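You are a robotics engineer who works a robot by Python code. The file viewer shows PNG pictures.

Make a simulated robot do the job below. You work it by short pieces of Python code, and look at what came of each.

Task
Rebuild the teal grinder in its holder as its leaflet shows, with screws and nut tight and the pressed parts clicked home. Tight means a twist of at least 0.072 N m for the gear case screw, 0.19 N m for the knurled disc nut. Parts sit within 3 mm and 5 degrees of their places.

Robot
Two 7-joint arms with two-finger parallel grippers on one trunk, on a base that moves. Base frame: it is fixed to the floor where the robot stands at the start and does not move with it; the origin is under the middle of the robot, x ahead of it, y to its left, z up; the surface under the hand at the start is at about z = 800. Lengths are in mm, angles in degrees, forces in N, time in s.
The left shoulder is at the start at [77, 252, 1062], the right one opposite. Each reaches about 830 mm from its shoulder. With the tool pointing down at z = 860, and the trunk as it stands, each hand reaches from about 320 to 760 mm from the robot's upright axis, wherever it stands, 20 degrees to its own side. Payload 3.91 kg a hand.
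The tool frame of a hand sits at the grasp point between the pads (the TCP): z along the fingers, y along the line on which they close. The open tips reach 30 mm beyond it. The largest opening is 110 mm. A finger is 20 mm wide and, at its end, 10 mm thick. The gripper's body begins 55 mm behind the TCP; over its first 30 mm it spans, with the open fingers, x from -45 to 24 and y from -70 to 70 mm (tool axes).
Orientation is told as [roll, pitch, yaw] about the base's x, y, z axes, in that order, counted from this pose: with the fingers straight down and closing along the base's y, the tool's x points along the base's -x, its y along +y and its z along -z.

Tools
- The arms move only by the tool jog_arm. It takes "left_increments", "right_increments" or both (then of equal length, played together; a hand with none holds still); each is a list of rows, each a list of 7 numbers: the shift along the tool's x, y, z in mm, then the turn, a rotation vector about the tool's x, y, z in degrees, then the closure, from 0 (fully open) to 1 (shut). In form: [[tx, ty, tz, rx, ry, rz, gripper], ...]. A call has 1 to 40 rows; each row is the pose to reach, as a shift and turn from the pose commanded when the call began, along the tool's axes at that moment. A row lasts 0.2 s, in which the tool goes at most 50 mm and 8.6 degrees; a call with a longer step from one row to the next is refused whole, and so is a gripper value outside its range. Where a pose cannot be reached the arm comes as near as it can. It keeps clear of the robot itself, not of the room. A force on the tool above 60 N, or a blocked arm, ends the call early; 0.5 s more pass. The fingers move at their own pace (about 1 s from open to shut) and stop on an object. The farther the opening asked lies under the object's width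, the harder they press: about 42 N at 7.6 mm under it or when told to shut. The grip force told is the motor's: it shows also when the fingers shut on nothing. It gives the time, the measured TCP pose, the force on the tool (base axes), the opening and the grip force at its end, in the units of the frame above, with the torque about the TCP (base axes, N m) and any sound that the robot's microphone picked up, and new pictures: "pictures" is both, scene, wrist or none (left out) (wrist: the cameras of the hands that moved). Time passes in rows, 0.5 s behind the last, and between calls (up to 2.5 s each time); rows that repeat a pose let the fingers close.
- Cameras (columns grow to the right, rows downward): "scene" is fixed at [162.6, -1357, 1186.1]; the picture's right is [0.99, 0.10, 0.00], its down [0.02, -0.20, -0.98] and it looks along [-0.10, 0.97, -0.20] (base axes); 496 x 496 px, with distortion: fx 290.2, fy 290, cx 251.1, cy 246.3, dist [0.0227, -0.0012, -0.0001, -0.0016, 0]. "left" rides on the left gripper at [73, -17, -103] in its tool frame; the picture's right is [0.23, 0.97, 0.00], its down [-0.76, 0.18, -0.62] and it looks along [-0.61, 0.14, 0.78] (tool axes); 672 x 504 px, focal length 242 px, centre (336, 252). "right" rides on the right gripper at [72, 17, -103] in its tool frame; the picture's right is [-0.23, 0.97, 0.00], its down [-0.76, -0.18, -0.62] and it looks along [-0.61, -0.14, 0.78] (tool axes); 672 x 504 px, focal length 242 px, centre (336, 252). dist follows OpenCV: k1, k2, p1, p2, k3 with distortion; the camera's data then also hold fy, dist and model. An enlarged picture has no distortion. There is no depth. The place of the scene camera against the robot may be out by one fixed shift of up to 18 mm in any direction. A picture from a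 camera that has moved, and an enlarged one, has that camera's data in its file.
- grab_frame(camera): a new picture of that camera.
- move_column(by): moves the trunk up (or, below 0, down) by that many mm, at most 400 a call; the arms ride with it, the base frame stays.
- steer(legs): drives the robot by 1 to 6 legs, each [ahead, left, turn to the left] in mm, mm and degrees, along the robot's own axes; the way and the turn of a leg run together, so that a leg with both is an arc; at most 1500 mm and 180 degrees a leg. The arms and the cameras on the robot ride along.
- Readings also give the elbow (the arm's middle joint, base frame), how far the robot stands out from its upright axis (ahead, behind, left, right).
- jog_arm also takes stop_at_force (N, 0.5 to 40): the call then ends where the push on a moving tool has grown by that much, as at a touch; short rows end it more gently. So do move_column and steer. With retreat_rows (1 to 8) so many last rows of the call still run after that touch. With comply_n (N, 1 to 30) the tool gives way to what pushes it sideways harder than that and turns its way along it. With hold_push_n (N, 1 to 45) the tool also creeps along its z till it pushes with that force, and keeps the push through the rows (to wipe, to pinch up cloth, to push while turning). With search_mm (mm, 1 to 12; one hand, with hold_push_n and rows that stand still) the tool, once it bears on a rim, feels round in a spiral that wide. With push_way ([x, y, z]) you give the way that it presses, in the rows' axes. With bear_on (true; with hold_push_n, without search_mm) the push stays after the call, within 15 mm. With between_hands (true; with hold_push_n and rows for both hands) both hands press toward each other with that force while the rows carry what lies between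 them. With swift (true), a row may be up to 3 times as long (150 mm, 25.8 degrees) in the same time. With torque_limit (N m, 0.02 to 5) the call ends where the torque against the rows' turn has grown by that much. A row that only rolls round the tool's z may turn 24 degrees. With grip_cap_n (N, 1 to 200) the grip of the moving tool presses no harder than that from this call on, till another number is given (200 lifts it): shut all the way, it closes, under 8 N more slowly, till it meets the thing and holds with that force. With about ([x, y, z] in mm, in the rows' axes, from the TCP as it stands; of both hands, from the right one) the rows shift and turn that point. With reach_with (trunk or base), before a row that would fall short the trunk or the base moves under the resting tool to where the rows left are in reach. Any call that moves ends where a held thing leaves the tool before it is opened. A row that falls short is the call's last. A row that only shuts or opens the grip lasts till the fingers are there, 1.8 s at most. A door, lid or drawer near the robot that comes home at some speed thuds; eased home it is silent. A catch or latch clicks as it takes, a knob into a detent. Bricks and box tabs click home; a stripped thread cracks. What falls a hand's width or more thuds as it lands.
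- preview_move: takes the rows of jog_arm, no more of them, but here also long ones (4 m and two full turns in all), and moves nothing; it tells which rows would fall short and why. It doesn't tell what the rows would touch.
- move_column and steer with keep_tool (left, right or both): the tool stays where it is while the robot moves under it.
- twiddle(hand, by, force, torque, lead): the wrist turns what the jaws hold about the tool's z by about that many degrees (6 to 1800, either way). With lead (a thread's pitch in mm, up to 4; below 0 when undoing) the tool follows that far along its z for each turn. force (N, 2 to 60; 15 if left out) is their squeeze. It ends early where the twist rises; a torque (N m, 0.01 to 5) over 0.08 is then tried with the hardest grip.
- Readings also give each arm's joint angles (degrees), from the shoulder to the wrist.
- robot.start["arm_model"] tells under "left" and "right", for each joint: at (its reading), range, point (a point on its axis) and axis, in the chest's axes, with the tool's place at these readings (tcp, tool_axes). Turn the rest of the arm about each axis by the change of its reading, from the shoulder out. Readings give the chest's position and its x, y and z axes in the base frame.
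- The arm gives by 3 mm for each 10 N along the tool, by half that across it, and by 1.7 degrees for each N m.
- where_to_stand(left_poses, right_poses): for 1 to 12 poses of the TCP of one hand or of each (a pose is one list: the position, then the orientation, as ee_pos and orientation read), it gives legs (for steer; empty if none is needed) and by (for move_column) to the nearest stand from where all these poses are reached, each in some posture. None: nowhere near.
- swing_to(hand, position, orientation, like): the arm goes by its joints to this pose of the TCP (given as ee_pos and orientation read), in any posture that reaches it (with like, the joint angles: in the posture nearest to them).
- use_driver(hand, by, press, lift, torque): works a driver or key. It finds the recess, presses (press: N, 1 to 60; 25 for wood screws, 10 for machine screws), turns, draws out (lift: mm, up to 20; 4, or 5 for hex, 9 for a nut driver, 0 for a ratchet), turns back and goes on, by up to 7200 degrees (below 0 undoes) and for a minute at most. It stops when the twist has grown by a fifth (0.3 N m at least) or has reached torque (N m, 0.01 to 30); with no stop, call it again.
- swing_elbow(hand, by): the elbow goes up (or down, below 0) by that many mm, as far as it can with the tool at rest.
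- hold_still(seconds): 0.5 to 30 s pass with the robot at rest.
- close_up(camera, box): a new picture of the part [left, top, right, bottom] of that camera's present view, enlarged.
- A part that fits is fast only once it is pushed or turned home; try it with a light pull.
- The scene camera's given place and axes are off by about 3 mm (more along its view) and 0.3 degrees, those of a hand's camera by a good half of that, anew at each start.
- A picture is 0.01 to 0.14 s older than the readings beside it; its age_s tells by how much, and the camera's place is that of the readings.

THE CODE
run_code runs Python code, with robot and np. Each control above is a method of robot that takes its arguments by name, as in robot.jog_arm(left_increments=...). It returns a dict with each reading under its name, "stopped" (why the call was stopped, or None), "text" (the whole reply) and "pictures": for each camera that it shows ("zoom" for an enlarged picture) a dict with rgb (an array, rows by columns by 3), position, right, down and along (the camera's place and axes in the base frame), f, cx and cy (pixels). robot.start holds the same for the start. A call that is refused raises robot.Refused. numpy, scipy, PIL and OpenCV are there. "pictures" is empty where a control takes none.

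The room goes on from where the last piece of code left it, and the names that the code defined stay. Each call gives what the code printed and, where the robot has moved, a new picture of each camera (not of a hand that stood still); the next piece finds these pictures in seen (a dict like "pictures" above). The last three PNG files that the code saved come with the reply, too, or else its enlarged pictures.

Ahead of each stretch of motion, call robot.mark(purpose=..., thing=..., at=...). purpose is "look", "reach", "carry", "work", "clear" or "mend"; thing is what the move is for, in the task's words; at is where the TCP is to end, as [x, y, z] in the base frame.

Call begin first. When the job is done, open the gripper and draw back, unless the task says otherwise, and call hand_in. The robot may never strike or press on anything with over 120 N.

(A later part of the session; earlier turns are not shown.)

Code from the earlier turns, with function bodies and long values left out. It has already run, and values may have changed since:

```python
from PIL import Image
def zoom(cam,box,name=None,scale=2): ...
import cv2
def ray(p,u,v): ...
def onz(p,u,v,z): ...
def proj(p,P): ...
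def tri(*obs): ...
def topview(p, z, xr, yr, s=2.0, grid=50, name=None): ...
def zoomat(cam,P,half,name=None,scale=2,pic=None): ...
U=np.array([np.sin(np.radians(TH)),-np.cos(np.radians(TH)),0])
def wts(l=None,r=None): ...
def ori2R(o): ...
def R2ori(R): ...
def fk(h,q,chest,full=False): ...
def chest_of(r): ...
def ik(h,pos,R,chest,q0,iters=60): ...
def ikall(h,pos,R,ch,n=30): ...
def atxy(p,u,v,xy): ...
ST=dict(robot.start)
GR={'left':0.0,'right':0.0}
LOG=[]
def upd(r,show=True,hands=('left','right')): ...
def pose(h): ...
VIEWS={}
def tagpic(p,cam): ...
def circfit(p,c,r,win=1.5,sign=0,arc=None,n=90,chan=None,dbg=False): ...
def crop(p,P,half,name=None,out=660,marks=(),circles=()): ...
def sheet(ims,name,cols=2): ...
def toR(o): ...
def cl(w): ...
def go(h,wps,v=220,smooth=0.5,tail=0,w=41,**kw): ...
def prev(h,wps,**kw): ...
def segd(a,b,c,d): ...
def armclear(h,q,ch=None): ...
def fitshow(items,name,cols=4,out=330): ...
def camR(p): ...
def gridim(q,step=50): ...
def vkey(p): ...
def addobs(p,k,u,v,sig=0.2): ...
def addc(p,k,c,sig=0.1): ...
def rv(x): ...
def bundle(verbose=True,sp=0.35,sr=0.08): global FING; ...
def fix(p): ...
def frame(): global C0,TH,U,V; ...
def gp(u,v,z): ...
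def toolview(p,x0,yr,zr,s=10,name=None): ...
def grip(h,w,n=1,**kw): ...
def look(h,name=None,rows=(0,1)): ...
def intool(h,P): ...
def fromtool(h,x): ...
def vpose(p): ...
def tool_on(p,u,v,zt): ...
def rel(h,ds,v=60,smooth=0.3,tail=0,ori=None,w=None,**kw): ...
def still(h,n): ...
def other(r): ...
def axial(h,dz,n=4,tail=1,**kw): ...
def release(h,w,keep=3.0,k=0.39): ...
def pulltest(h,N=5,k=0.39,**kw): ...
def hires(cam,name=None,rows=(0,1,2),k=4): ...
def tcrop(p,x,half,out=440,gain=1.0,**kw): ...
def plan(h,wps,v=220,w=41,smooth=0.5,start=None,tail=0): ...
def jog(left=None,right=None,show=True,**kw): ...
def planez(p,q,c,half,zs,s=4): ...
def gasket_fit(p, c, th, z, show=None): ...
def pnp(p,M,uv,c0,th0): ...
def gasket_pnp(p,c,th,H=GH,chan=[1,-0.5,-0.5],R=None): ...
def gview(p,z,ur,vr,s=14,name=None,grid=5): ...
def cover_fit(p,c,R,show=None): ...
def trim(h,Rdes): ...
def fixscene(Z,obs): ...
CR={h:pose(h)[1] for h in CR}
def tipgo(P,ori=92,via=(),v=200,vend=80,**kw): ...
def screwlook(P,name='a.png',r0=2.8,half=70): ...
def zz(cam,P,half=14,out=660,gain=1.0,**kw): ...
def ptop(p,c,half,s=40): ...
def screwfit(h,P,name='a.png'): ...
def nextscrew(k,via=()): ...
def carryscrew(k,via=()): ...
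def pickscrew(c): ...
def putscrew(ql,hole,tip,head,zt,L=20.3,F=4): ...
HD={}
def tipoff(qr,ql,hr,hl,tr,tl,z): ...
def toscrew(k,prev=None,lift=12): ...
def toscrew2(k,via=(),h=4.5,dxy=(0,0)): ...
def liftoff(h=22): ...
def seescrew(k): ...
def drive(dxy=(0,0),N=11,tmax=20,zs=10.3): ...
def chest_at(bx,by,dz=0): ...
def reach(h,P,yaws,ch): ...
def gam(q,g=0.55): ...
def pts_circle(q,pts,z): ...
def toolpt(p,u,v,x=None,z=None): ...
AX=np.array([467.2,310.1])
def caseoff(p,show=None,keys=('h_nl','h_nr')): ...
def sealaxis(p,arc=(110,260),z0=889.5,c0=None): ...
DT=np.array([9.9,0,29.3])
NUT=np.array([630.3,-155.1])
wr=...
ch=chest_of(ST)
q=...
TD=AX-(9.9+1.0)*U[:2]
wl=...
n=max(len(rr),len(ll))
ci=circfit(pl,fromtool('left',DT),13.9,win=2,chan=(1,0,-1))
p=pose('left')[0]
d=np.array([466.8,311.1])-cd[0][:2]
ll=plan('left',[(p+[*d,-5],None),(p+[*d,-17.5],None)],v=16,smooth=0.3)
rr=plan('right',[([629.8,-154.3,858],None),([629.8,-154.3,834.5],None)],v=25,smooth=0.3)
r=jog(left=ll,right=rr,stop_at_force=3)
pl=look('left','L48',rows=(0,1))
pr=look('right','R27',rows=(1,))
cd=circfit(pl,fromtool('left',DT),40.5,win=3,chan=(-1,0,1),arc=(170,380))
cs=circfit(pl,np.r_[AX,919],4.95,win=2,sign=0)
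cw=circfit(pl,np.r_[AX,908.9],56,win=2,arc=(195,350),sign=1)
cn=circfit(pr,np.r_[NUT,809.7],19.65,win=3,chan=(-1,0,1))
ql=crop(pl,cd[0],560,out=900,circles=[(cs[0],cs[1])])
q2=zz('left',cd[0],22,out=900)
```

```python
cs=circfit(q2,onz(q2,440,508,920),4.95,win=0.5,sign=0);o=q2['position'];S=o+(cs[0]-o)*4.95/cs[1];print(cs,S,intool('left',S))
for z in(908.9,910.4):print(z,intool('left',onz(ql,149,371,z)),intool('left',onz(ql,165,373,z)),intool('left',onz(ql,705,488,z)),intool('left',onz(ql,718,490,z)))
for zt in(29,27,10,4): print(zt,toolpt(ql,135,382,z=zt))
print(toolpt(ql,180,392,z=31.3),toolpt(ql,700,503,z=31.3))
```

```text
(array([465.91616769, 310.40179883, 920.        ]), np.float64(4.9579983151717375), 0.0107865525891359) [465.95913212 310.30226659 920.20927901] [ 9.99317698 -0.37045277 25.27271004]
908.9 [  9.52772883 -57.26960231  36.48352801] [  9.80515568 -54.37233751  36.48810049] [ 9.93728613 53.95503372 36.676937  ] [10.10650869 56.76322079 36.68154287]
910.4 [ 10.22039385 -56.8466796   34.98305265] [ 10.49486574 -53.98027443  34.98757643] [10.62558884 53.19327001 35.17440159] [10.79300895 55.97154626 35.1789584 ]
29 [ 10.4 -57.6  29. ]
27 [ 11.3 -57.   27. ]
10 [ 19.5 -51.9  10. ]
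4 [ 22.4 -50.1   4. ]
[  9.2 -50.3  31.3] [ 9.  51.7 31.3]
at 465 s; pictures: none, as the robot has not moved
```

```python
robot.mark(purpose='carry',thing='disc',at=(pose('left')[0]+[0,0.5,-16.5]).tolist())
g=GR['left'];rows=[[-0.6*min(1,(i+1)/1.5),-0.35*min(1,(i+1)/1.5),d,0,0,0,g] for i,d in enumerate((1,3.5,7,10.5,13.5,16,18,20,21))]
r=jog(left=rows,stop_at_force=5);other(r)
pl=look('left','L49',rows=(0,1))
cd=circfit(pl,fromtool('left',DT),40.5,win=3,chan=(-1,0,1),arc=(170,380));print('disc',cd,intool('left',cd[0]))
ql=crop(pl,cd[0],560,out=900);gridim(ql,100);q2=zz('left',cd[0]+[0,0,6],26,out=900,gain=1.3);sheet([ql,q2],'a.png')
```

```text
t=467.0 stopped=stopped in row 7 (left hand): the force on the tool changed by as much as was asked; the commanded pose now lies on the row's line, as far along as the tool got
 left [464.8, 320.3, 930.1] [0.0, -0.1, 98.3] F=[0.4, 0.2, 0.4] T=[-0.02, -0.01, -0.03] w=98.3 gf=42.2 q=[102, 38, -86, 136, -99, 95, 16]
  left joints allow a turn about the tool's z of: [190.0, -160.0]
  stopped in row 7 (left hand): the force on the tool changed by as much as was asked; the commanded pose now lies on the row's line, as far along as the tool got
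["stopped in row 7 (left hand): the force on the tool changed by as much as was asked; the commanded pose now lies on the row's line, as far along as the tool got"]
disc (array([466.2606073 , 310.48100924, 900.78276588]), np.float64(40.483174148365805), 0.0032137747187509324) [ 9.97814538e+00 -2.78763894e-02  2.92998636e+01]
at 467 s; pictures: scene, left, a.png
```

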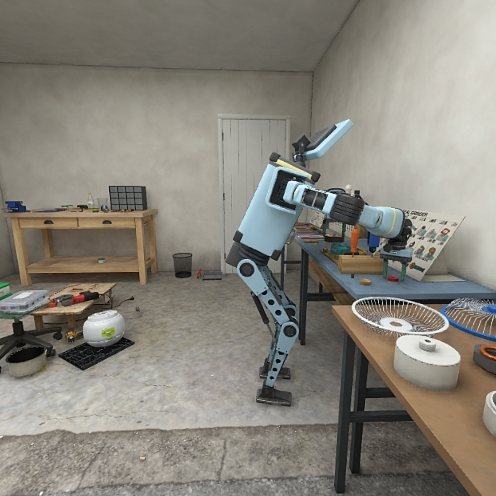

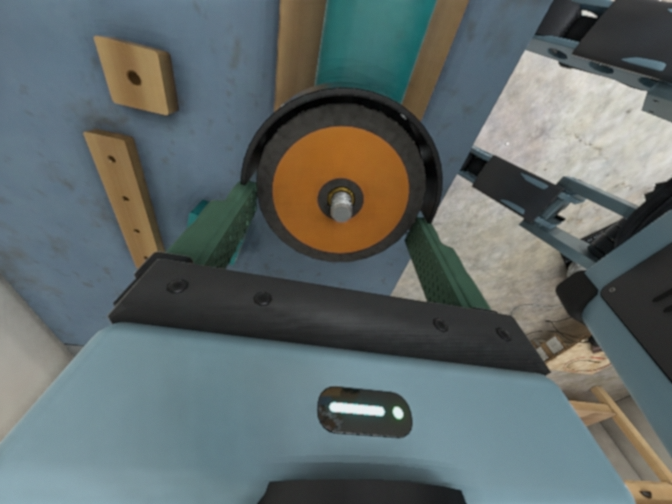

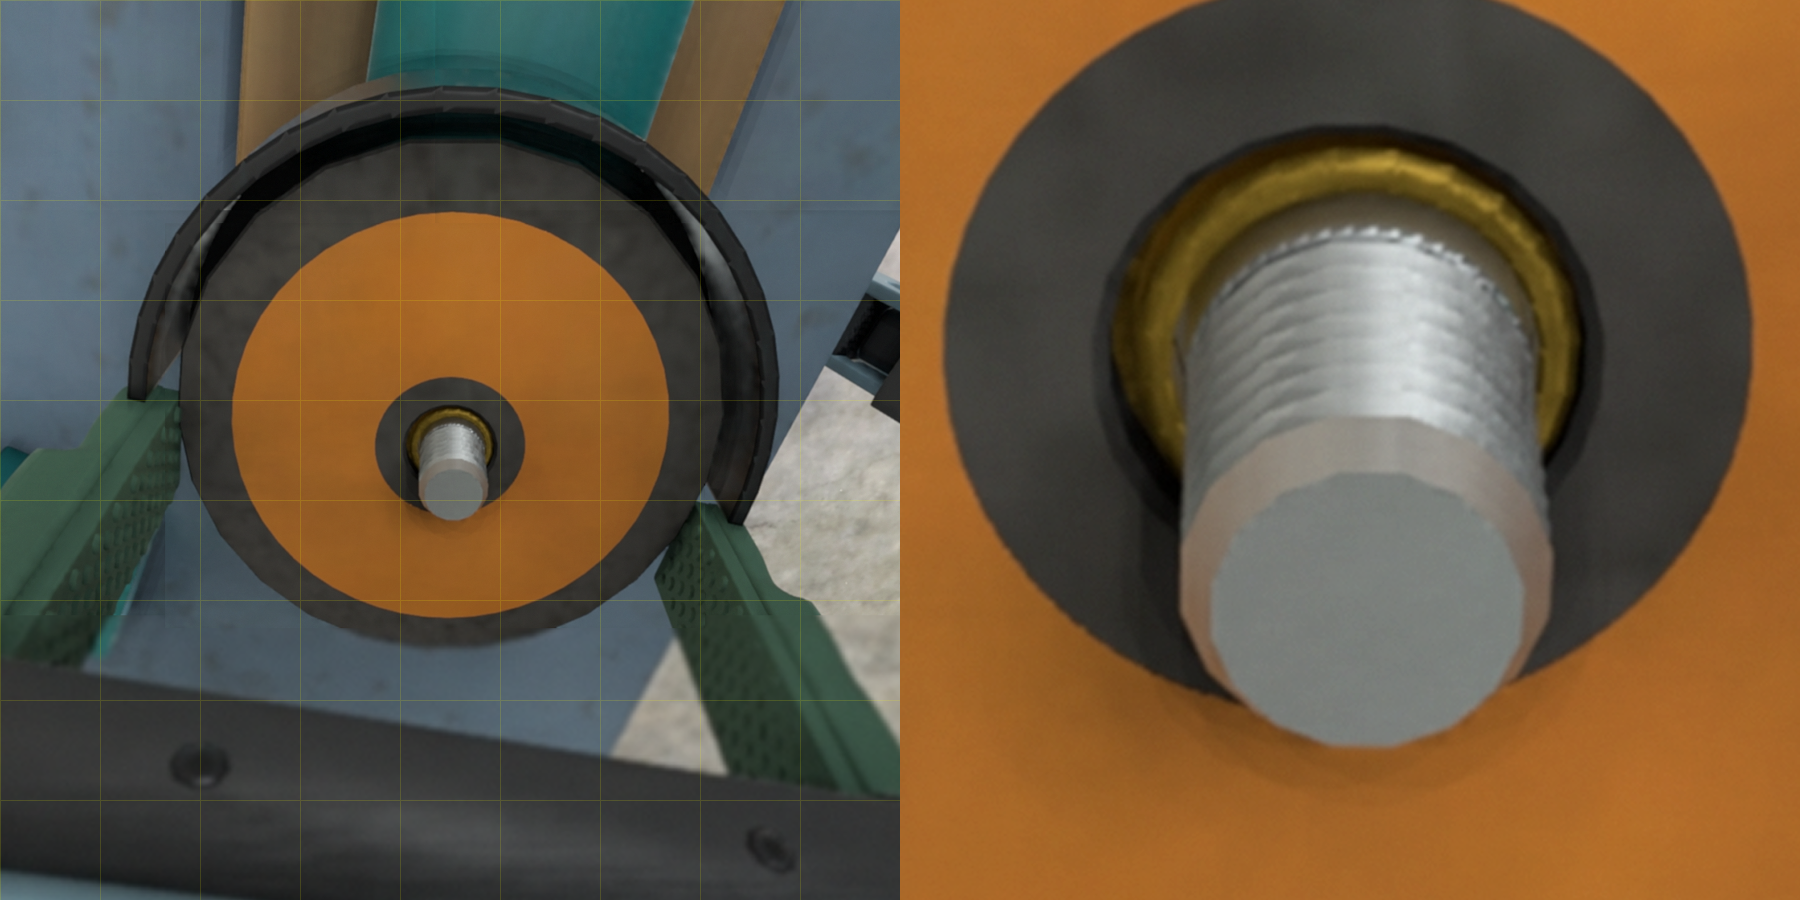

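```python
cs=circfit(q2,onz(q2,468,610,919),4.95,win=0.5,sign=0);o=q2['position'];S=o+(cs[0]-o)*4.95/cs[1];print(cs,S,intool('left',S))
for z in(897,898,899,900):
    print(z,pts_circle(q2,[(243,330),(300,210),(465,148),(610,200),(678,340),(660,430)],z),pts_circle(q2,[(280,330),(330,240),(465,191),(590,240),(637,340)],z))
print('hole top',pts_circle(q2,[(195,340),(290,180),(465,125),(640,200),(703,340),(660,470),(240,480)],900.8))
v=VIEWS['R22'];c=tcrop(v,[0.3,-0.25,24.5],60,out=660);gridim(c,110);Image.fromarray(c['im']).save('a.png');hubq=c
```

```text
(array([466.20271883, 309.68089676, 919.        ]), np.float64(4.957494154479277), 0.027684853191826272) [466.24318051 309.58898115 919.17438575] [10.82621376  0.11813765 10.90673556]
897 (array([465.31, 311.56,   7.86]), np.float64(0.06)) (array([465.3 , 311.76,   6.46]), np.float64(0.04))
898 (array([465.51, 311.11,   7.8 ]), np.float64(0.06)) (array([465.5 , 311.3 ,   6.42]), np.float64(0.04))
899 (array([465.71, 310.65,   7.74]), np.float64(0.06)) (array([465.7 , 310.85,   6.37]), np.float64(0.04))
900 (array([465.91, 310.2 ,   7.68]), np.float64(0.06)) (array([465.91, 310.39,   6.32]), np.float64(0.04))
hole top (array([466.32, 310.2 ,   8.75]), np.float64(0.13))
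at 467 s; pictures: a.png
```

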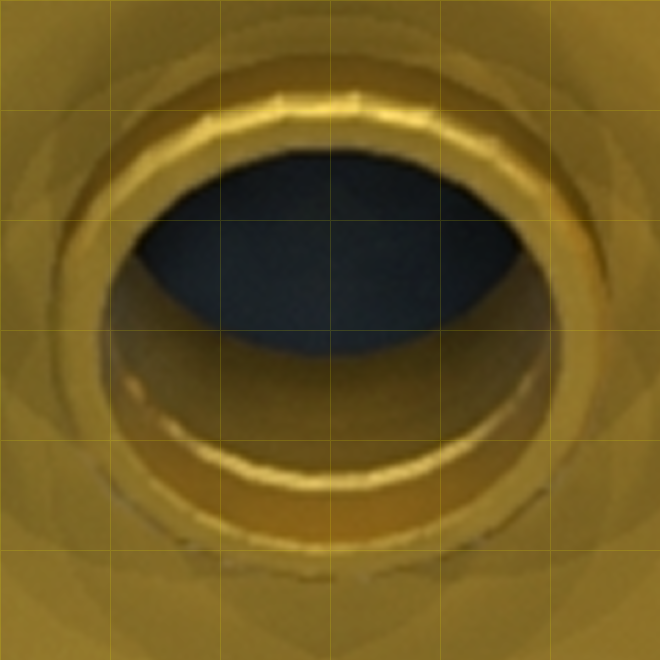

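```python
ims=[]
for k,h in(('L38',130),('L39',150),('L32',60),('L33',60)):
    q=gam(crop(VIEWS[k],[585,532,809],h,out=660),0.5);gridim(q,110);ims.append(q)
sheet(ims,'a.png');bq=ims
```

```text
at 467 s; pictures: a.png
```

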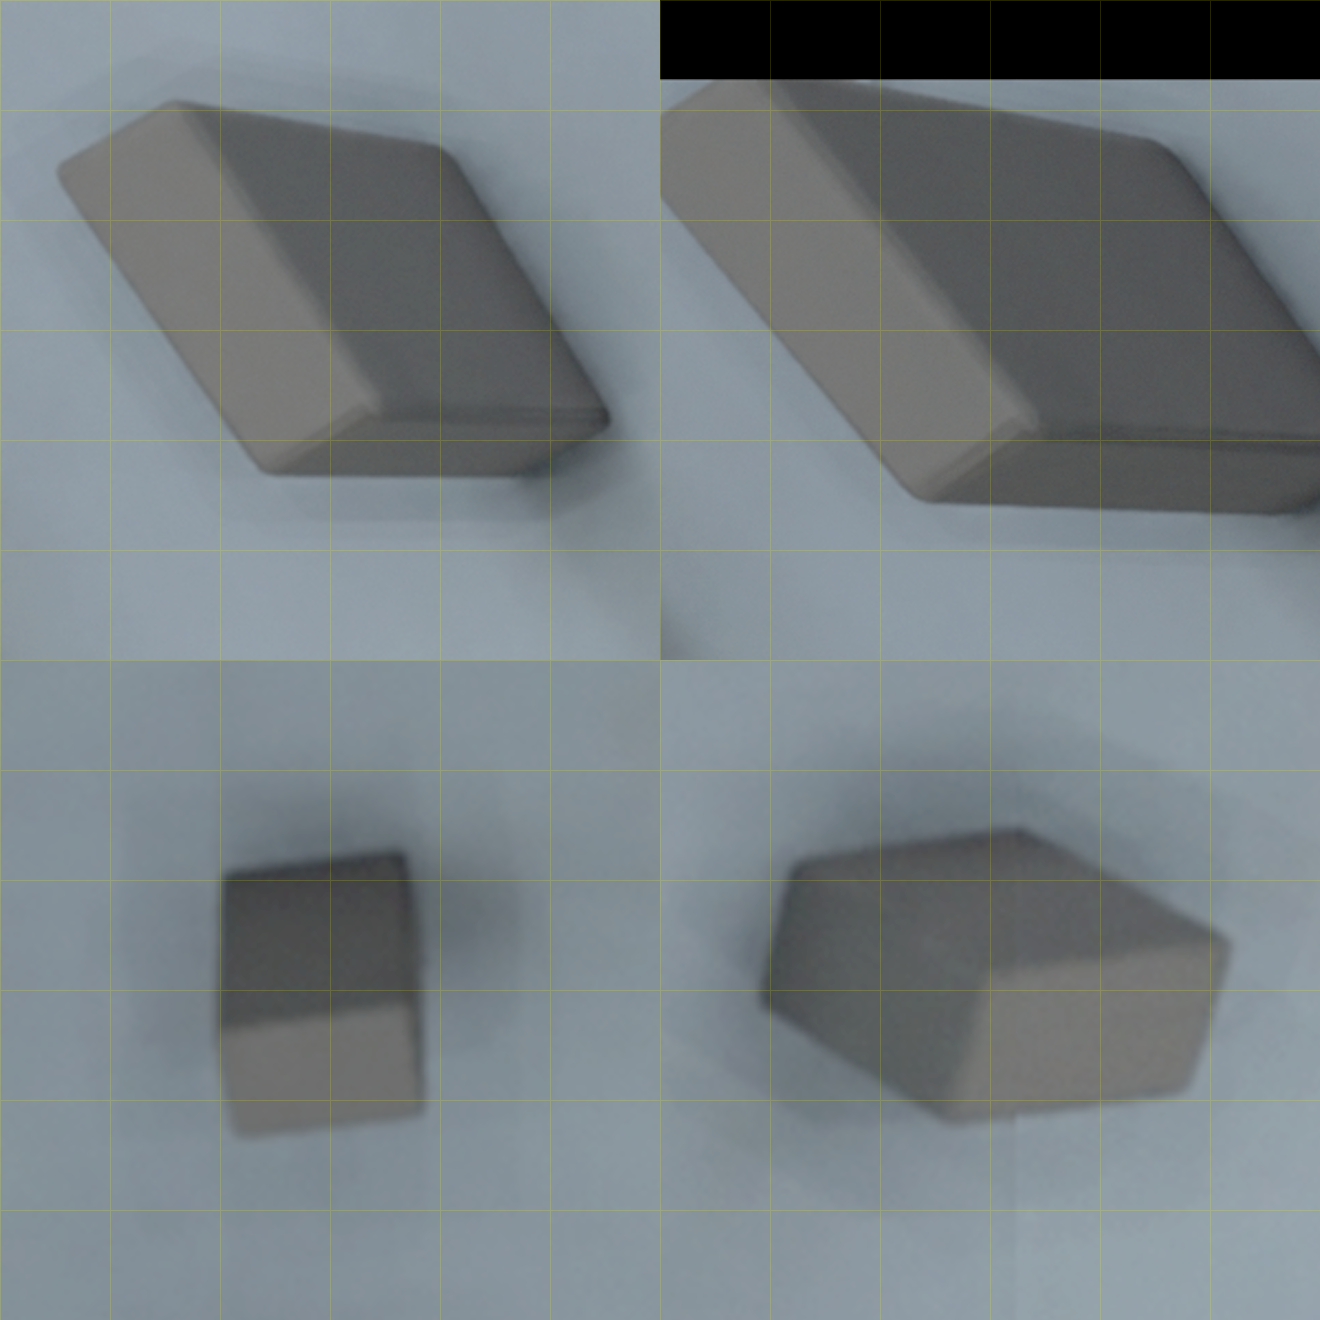

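```python
def rect(q,pts,z):
    P=np.array([onz(q,u,v,z)[:2] for u,v in pts]);a=(P[1]-P[0]+P[2]-P[3])/2;b=(P[3]-P[0]+P[2]-P[1])/2
    print('centre',P.mean(0).round(2),'side01 %.2f at %.1f'%(np.linalg.norm(a),np.degrees(np.arctan2(a[1],a[0]))),'side03 %.2f at %.1f'%(np.linalg.norm(b),np.degrees(np.arctan2(b[1],b[0]))));return P
b0=onz(bq[0],613,420,798.8);print(b0,atxy(bq[0],380,410,b0[:2]));b1=onz(bq[0],450,147,798.8);print(b1,atxy(bq[0],178,97,b1[:2]))
for z in(818.8,):
    rect(bq[0],[(54,170),(178,97),(380,410),(266,478)],z)
    rect(bq[2],[(218,370),(412,343),(427,453),(234,480)],z)
    rect(bq[3],[(325,312),(575,278),(527,432),(282,468)],z)
for k in('R23','R18'):
    pass
im1=gview(VIEWS['R23'],858,(190,262),(-32,32),s=12);im2=gview(VIEWS['R18'],858,(190,262),(-32,32),s=12)
Image.fromarray(np.hstack([im1,im2])).save('a.png');print(VIEWS['R23']['position'],VIEWS['R18']['position'])
```

```text
[580.23881555 537.86688906 798.8       ] [580.2 537.9 818.1]
[578.70961525 526.57907332 798.8       ] [578.7 526.5 818.2]
centre [582.78 532.04] side01 7.45 at 174.5 side03 11.54 at 83.0
centre [584.73 531.6 ] side01 11.62 at 84.3 side03 7.61 at -7.9
centre [583.9  531.43] side01 11.67 at 83.5 side03 7.62 at -6.9
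[ 452.69607856   99.52283639 1126.68937491] [ 471.3492558    78.69784432 1197.27224206]
at 467 s; pictures: a.png
```

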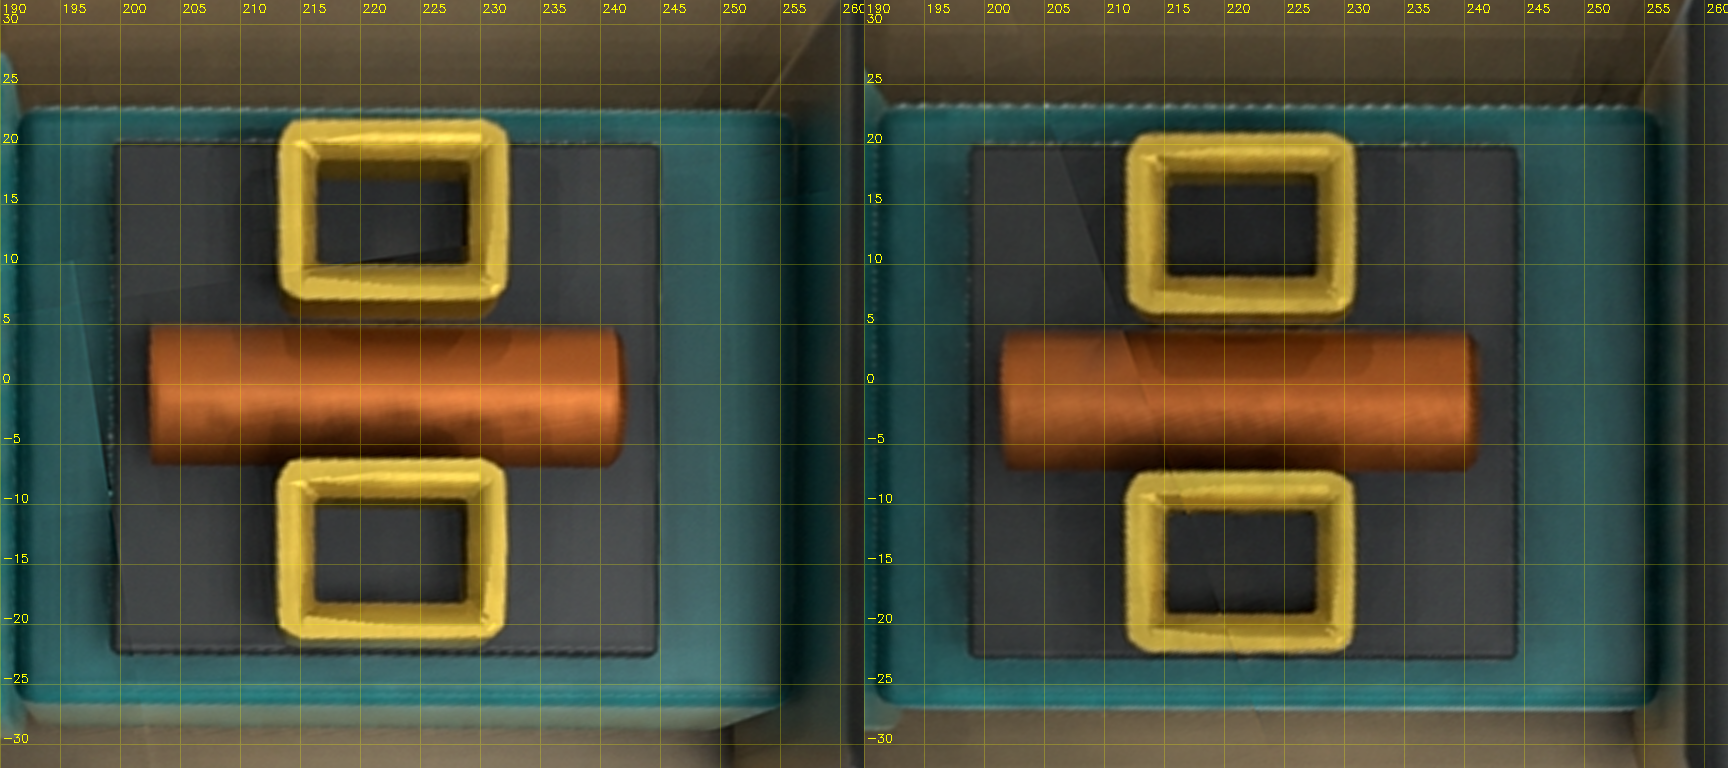

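```python
robot.mark(purpose='clear',thing='disc',at=[480,350,975])
r=jog(left=[[0,0,0,0,0,0,cl(103)],[-1,0,0,0,0,0,cl(107)]],right=[[0.3,0.5,0,0,0,0,cl(45)],[0.3,0.5,0,0,0,0,cl(30)]]);other(r)
pl=look('left','L50',rows=(0,1));pr=look('right','R28',rows=(1,))
cd=circfit(pl,fromtool('left',DT),40.5,win=3,chan=(-1,0,1),arc=(170,380));print('disc',cd,intool('left',cd[0]))
cn=circfit(pr,fromtool('right',[0,0,23.5]),19.65,win=3,chan=(-1,0,1));print('nut',cn,intool('right',cn[0]))
q2=zz('left',cd[0]+[0,0,6],26,out=660,gain=1.3);q3=crop(pr,cn[0],200);sheet([q2,q3],'a.png')
BL=np.array([583.8,531.7]);p=pose('left')[0]
wl=[(p+[-0.3,2,30],None,None,90),(p+[10,30,45],None,95),([575,515,905],85,26),([*BL,872],83.5,24,90)]
ll=plan('left',wl,v=200,smooth=0.4)
p=pose('right')[0]
wr=[(p+[1,-1,50],None,None,140),([634,-155,1000],70),([625,-125,1085],85),([570,20,1092],110),([490,240,1020],140),([*AX,978],150,None,150),([*AX,961],150,None,50)]
rr=plan('right',wr,v=230,smooth=0.4)
n=max(len(rr),len(ll));print(len(rr),len(ll));print(robot.preview_move(left_increments=ll+[ll[-1]]*(n-len(ll)),right_increments=rr+[rr[-1]]*(n-len(rr)))['text'])
```

```text
t=468.1 stopped=None
 left [465.0, 321.4, 929.5] [0.0, -0.1, 98.3] F=[0.6, 0.6, -0.2] T=[0.01, 0.02, -0.01] w=107.2 gf=0.1 q=[102, 38, -86, 136, -99, 95, 16]
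 right [630.3, -154.4, 833.6] [0.3, 0.0, 60.2] F=[0.7, 0.0, -0.2] T=[0.03, -0.02, 0.0] w=38.1 gf=41.9 q=[98, 60, -91, 100, 79, -76, -19]
  left joints allow a turn about the tool's z of: [190.0, -160.0]
  right joints allow a turn about the tool's z of: [190.0, -150.0]
[]
disc (array([466.63229033, 310.47411344, 900.18276588]), np.float64(40.48898189527813), 0.0060324451051721375) [11.09822912 -0.0379739  29.29790869]
nut (array([ 630.0145306 , -154.81304351,  810.10032213]), np.float64(19.63061002324634), 0.05035314609074699) [ 0.50029575 -0.08059544 23.499578  ]
22 12
every row is in reach
at 468 s; pictures: scene, right, left, a.png
```

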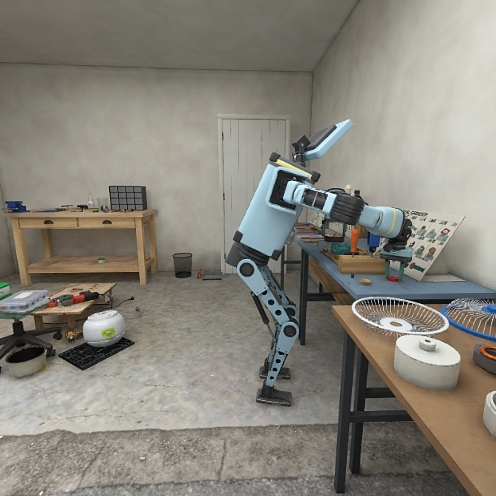

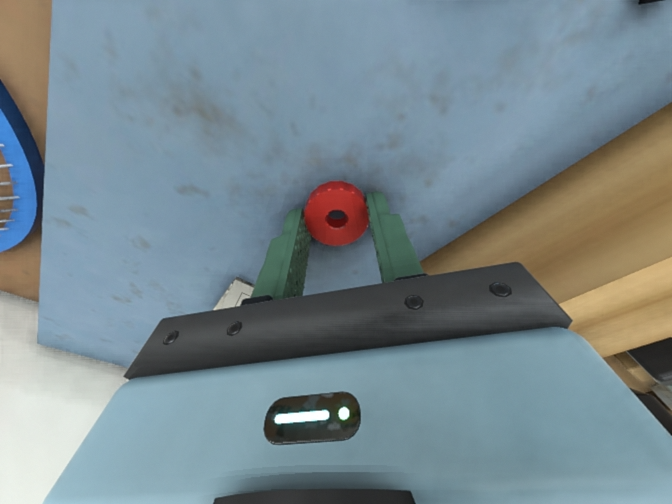

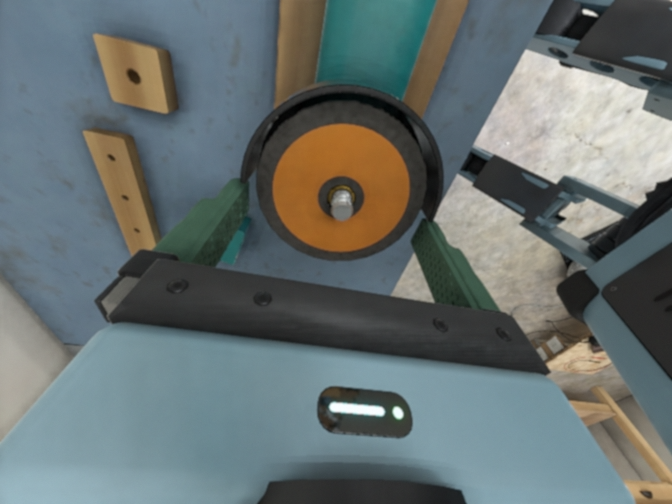

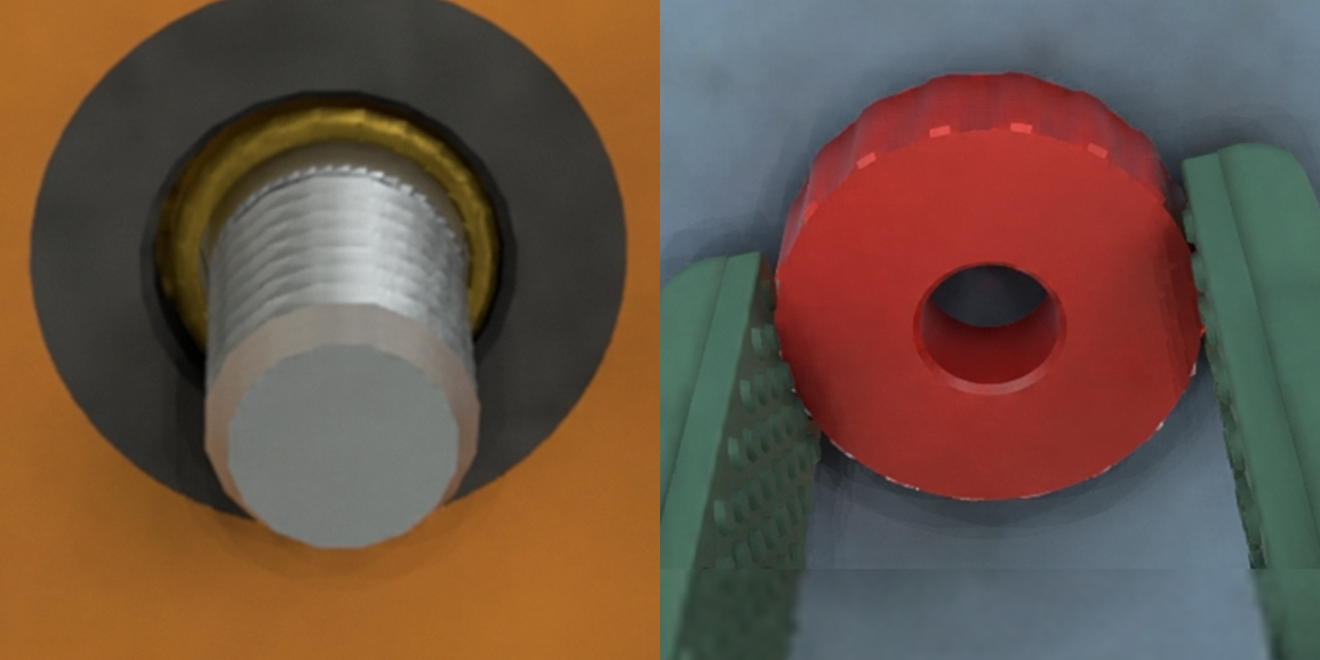

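```python
NT=np.array([0.5,-0.1,23.5])
robot.mark(purpose='carry',thing='knurled disc nut',at=[*AX,961])
r=jog(left=ll,right=rr);other(r)
pl=look('left','L51',rows=(0,1));pr=look('right','R29',rows=(0,1))
cn=circfit(pr,fromtool('right',NT),19.65,win=2,chan=(-1,0,1),arc=(60,240));print('nut',cn,intool('right',cn[0]))
def discaxis(p,arc,z0=899.8):
    c,r,e=circfit(p,np.r_[AX,z0],40.5,win=4,chan=(-1,0,1),arc=arc);o=p['position'];return c,r,e,o+(c-o)*40.5/r
D=discaxis(pr,(225,435));print('disc',D)
q1=crop(pr,np.r_[AX,905],400,circles=[(D[3],40.5),(np.r_[D[3][:2],D[3][2]+18.4],4.95)]);q2=gam(crop(pl,np.r_[BL,815],130),0.6);gridim(q2,110);sheet([q1,q2],'a.png')
```

```text
t=472.9 stopped=None
 left [585.3, 531.7, 872.0] [0.2, 0.4, 83.5] F=[0.3, 0.4, -0.3] T=[0.02, 0.02, 0.0] w=24.8 gf=0.1 q=[98, 65, -86, 113, -101, 82, -48]
 right [466.8, 310.0, 962.7] [-0.1, -0.4, 150.0] F=[0.5, 0.5, -0.9] T=[0.01, 0.03, 0.0] w=38.1 gf=41.8 q=[114, -6, -90, 102, 89, -90, -42]
  left joints allow a turn about the tool's z of: [120.0, -220.0]
  right joints allow a turn about the tool's z of: [210.0, -130.0]
[]
nut (array([466.92805369, 310.17833238, 939.19729237]), np.float64(19.498981774594576), 0.06350608831846022) [ 0.18580955 -0.1774482  23.50232867]
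disc (array([465.97344914, 311.21003615, 899.8       ]), np.float64(40.70116102707236), 0.003533315260331059, array([466.26047753, 310.94406024, 900.62114795]))
at 473 s; pictures: scene, right, left, a.png
```

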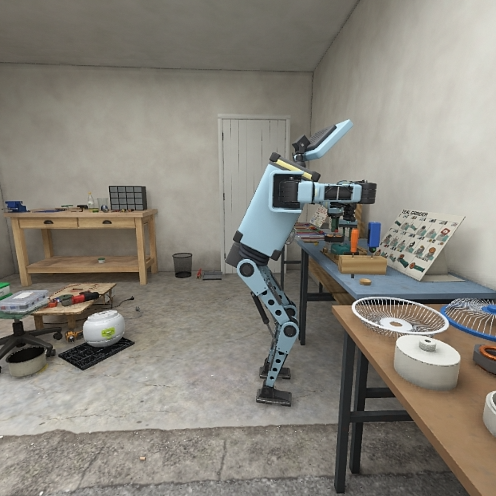

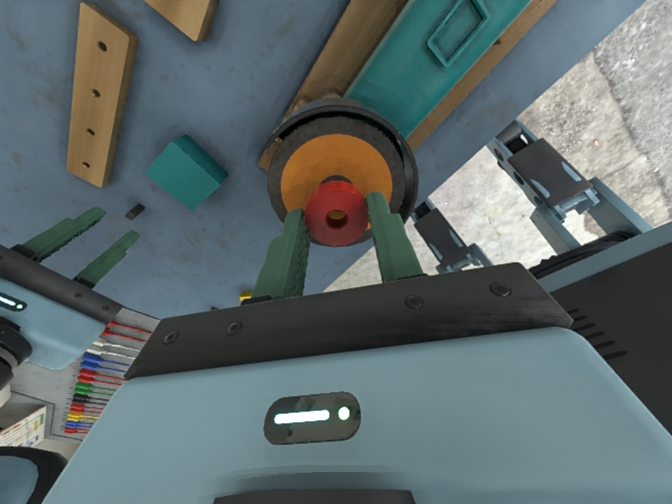

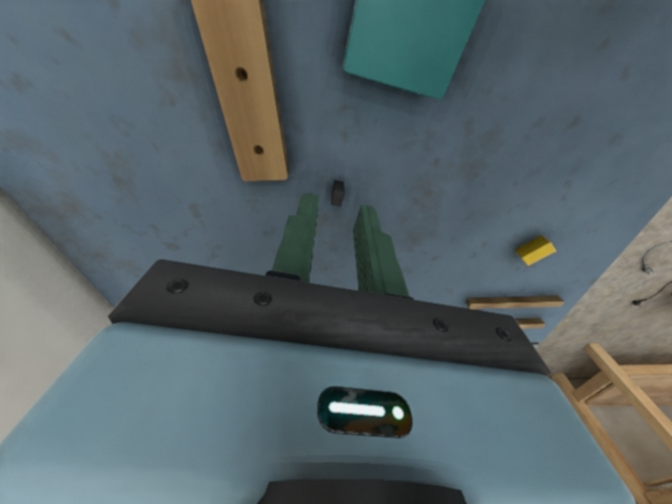

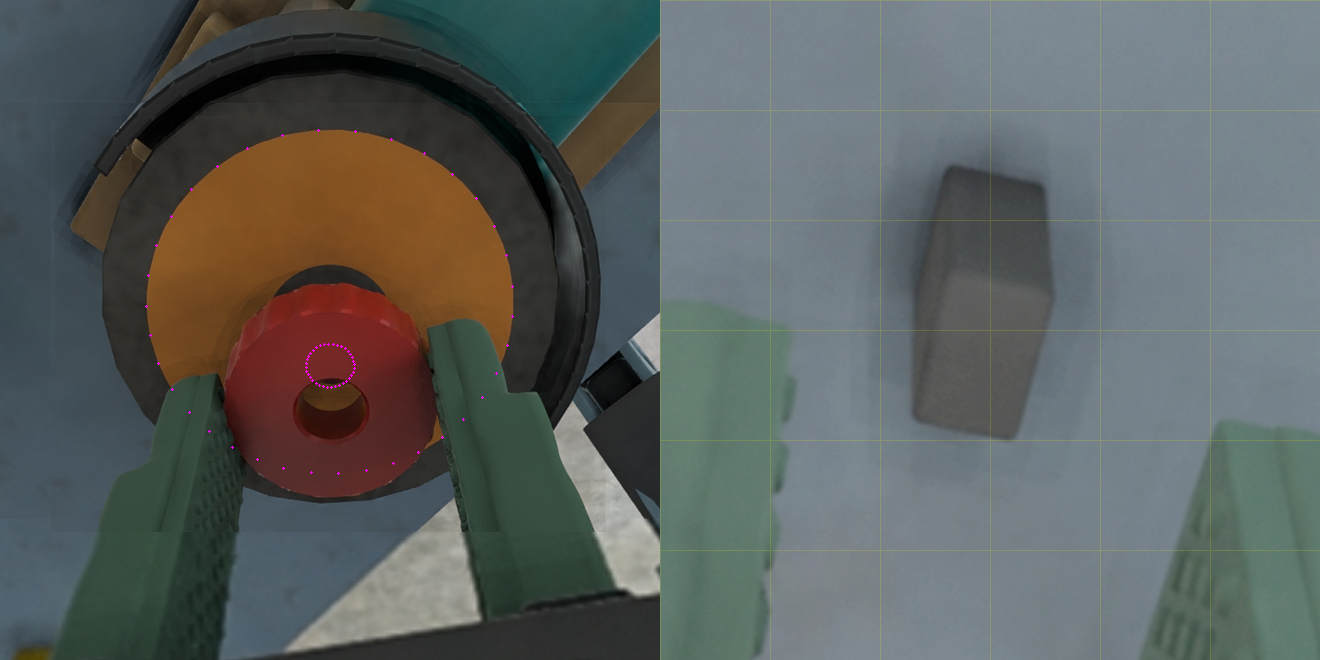

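```python
P=rect(q2,[(279,268),(396,291),(357,441),(251,419)],818.8);BLc=P.mean(0)
b=fromtool('right',[0.4,-0.1,35]);d=np.array([466.3,310.4])-b[:2];print(d)
p=pose('right')[0];robot.mark(purpose='carry',thing='knurled disc nut',at=(p+[*d,-11]).tolist())
Rt=trim('right',150);d2=np.array([466.3,310.4])-(p+toR(150)@np.array([0.4,-0.1,35]))[:2];print(d2)
rr=still('right',3)+plan('right',[(p+[*d2,-4],Rt),(p+[*d2,-18],Rt)],v=14,smooth=0.3)
Lt=trim('left',83.5)
ll=plan('left',[([*BLc,864],Lt),([*BLc,842.6],Lt)],v=25,smooth=0.3)
r=jog(left=ll,right=rr,stop_at_force=4);other(r)
print('nut bottom',fromtool('right',[0.4,-0.1,35]))
pr=look('right','R30',rows=(0,1));D=discaxis(pr,(225,435));print('disc',D,intool('right',D[3]))
q1=zz('right',fromtool('right',NT),40,gain=1.2);q2=gam(zz('left',np.r_[BLc,815],34),0.6);gridim(q2,110);sheet([q1,q2],'a.png')
```

```text
centre [584.47 531.97] side01 7.97 at 174.0 side03 11.61 at 85.1
[-0.71533806  0.338319  ]
[-0.89641016  0.51339746]
t=475.8 stopped=stopped in row 11 (right hand): the force on the tool changed by as much as was asked; the commanded pose now lies on the row's line, as far along as the tool got
 left [583.2, 531.6, 841.8] [-0.1, -0.3, 83.7] F=[0.0, 0.6, 0.1] T=[-0.01, -0.03, 0.03] w=24.8 gf=0.1 q=[94, 65, -87, 112, -104, 79, -48]
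 right [466.7, 311.0, 945.1] [0.4, 0.0, 150.3] F=[-0.2, 0.5, 0.1] T=[0.04, 0.01, 0.01] w=38.1 gf=41.2 q=[112, -6, -92, 101, 88, -90, -43]
  left joints allow a turn about the tool's z of: [120.0, -220.0]
  right joints allow a turn about the tool's z of: [220.0, -130.0]
  stopped in row 11 (right hand): the force on the tool changed by as much as was asked; the commanded pose now lies on the row's line, as far along as the tool got
["stopped in row 11 (right hand): the force on the tool changed by as much as was asked; the commanded pose now lies on the row's line, as far along as the tool got"]
nut bottom [466.97593486 310.67643257 910.1001548 ]
disc (array([466.8738635 , 311.17935881, 899.8       ]), np.float64(40.61717519687968), 0.0006906495981233718, array([467.03879241, 311.03125285, 900.23046542])) [ 0.27880127 -0.508246   44.86707976]
at 476 s; pictures: scene, right, left, a.png
```

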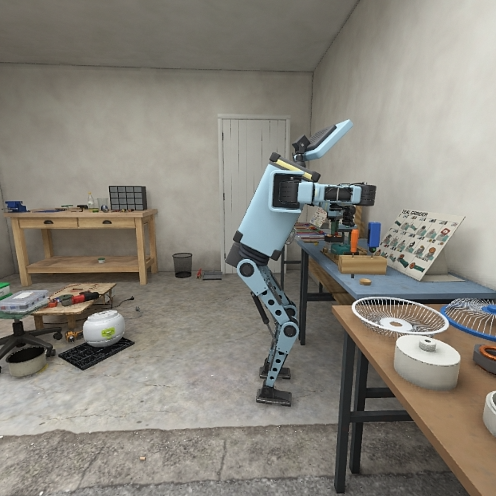

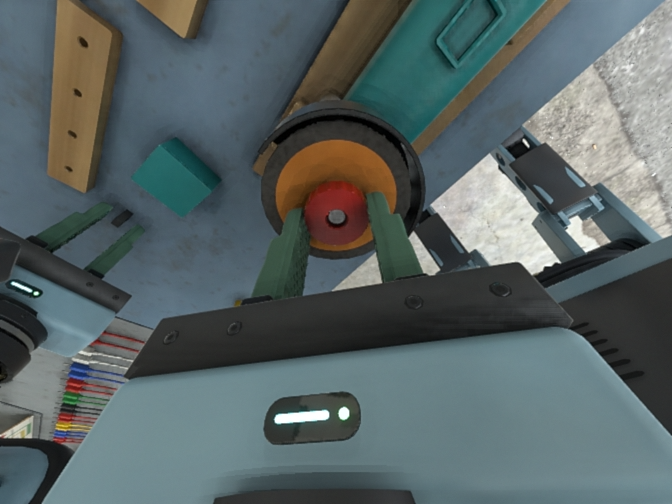

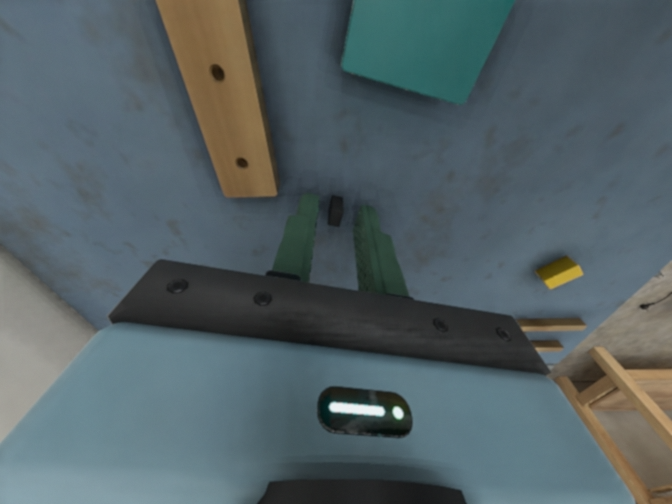

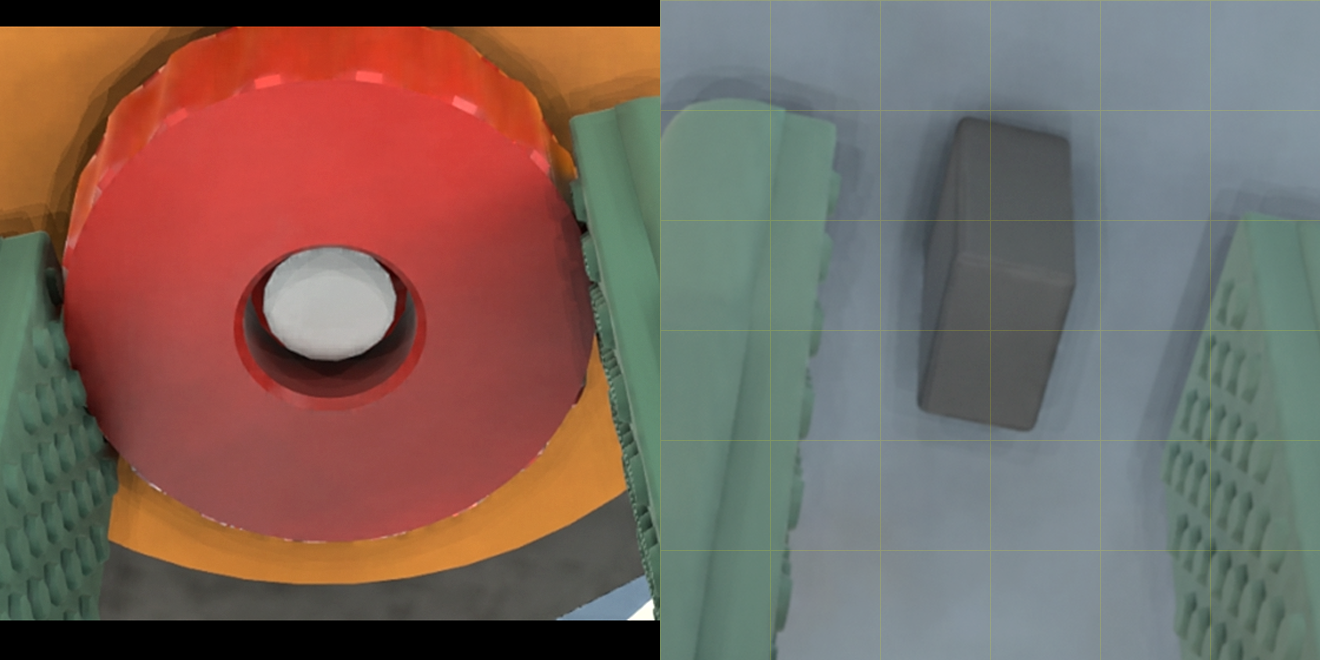

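```python
def nutgap(name=None,arc=None):
    pr=look('right',name,rows=(0,1));yaw=ST['right_orientation'][2];a=yaw+180
    D=discaxis(pr,(a-100,a+100));t=intool('right',D[3])
    cn=circfit(pr,fromtool('right',NT),19.65,win=2,chan=(-1,0,1),arc=(yaw-70,yaw+70))
    q=zz('right',fromtool('right',NT),40,gain=1.2)
    print('disc top in tool',t.round(2),'nut r',round(cn[1],2),intool('right',cn[0]).round(2));return q,t
robot.mark(purpose='work',thing='knurled disc nut',at=(pose('right')[0]+[0,0,-10]).tolist())
g=GR['right'];an=[8,26,48,70,92,114,136,158,180,196,204]
r=jog(right=[[0,0,0,0,0,a,g] for a in an],hold_push_n=5,torque_limit=0.15,about=[0.3,-0.15,0]);other(r)
q,t=nutgap();sheet([q],'a.png',cols=1)
```

```text
t=478.8 stopped=None
 right [466.6, 310.1, 944.9] [0.2, -0.5, -54.0] F=[-0.4, 0.0, 2.2] T=[0.01, 0.04, 0.03] w=38.1 gf=40.9 q=[102, -6, -83, 102, 78, -101, 160]
  right joints allow a turn about the tool's z of: [10.0, -330.0]
  heard: pop
['heard: pop']
disc top in tool [-0.9   0.11 44.15] nut r 20.3 [ 2.25  0.05 23.49]
at 479 s; pictures: scene, right, a.png
```

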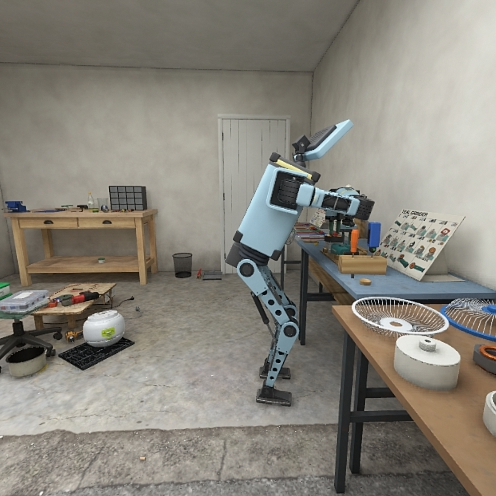

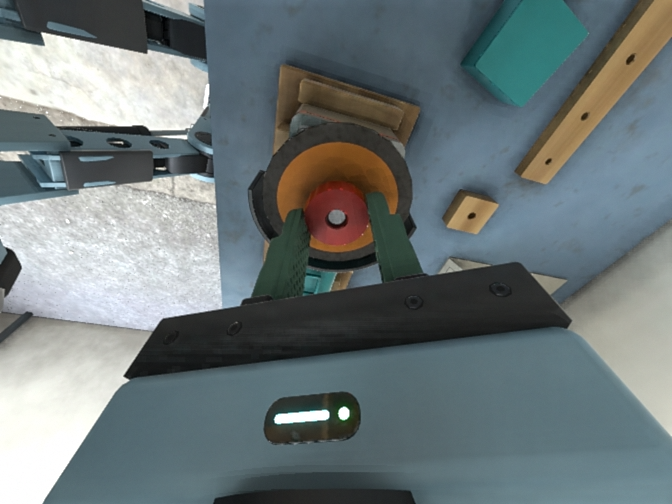

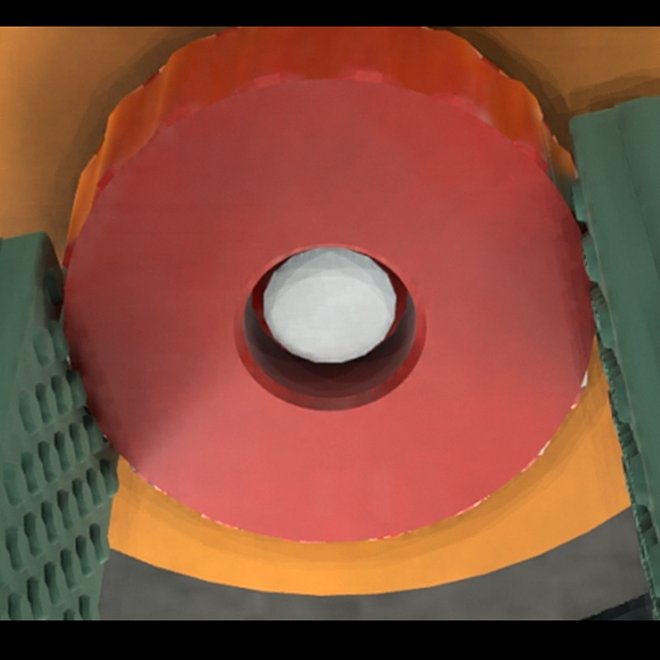

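```python
for t in LOG:
    if t and 'heard' in t: print([l for l in t.split('\n') if l.startswith(('time','heard'))])
print(LOG[-1])
pr=look('right','R31',rows=(0,1,2))
q1=gam(crop(pr,np.r_[AX,890],480,out=900,circles=[(np.r_[AX,908.9],56),(np.r_[AX,900],50)],marks=[np.r_[HD[k][:2],874.5] for k in HD]),0.7);gridim(q1,100)
zs=robot.close_up(camera='scene',box=[322,225,362,265])['pictures']['zoom'];im=cv2.resize(zs['rgb'],(900,900),interpolation=cv2.INTER_CUBIC)
sheet([q1,im],'a.png')
```

```text
['time: 39.3', 'heard: snap']
['time: 433.0', 'heard: snap']
['time: 445.7', 'heard: snap']
['time: 478.8', 'heard: pop']
time: 478.8
left_ee_pos: [583.3, 531.5, 841.8]
left_orientation: [-0.1, -0.3, 83.7]
left_contact_force: [0.7, -0.9, 0.0]
left_torque: [-0.04, 0.0, 0.02]
left_gripper_width: 24.8
left_gripper_force: 0.0
left_joint angles: [94.4, 64.7, -87.1, 112.0, -104.4, 79.0, -48.0]
left_elbow: [365.3, 736.5, 1101.9]
right_ee_pos: [466.6, 310.1, 944.9]
right_orientation: [0.2, -0.5, -54.0]
right_contact_force: [-0.4, 0.0, 2.2]
right_torque: [0.01, 0.04, 0.03]
right_gripper_width: 38.1
right_gripper_force: 40.9
right_joint angles: [101.6, -6.4, -83.3, 101.7, 78.3, -100.9, 160.2]
right_elbow: [520.8, 8.3, 1085.7]
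right joints allow a turn about the tool's z of: [10.0, -330.0]
trunk travel left (down, up): [-418.0, 96.0]
robot x, y, heading: [145.7, 197.7, 0.1]
stands out: [497.0, 283.0, 609.0, 313.0]
chest position: [185.1, 196.2, 1165.5]
chest axes: [[0.9073, 0.0013, -0.4206], [-0.0014, 1.0, 0.0], [0.4206, 0.0006, 0.9073]]
heard: pop
at 479 s; pictures: a.png
```

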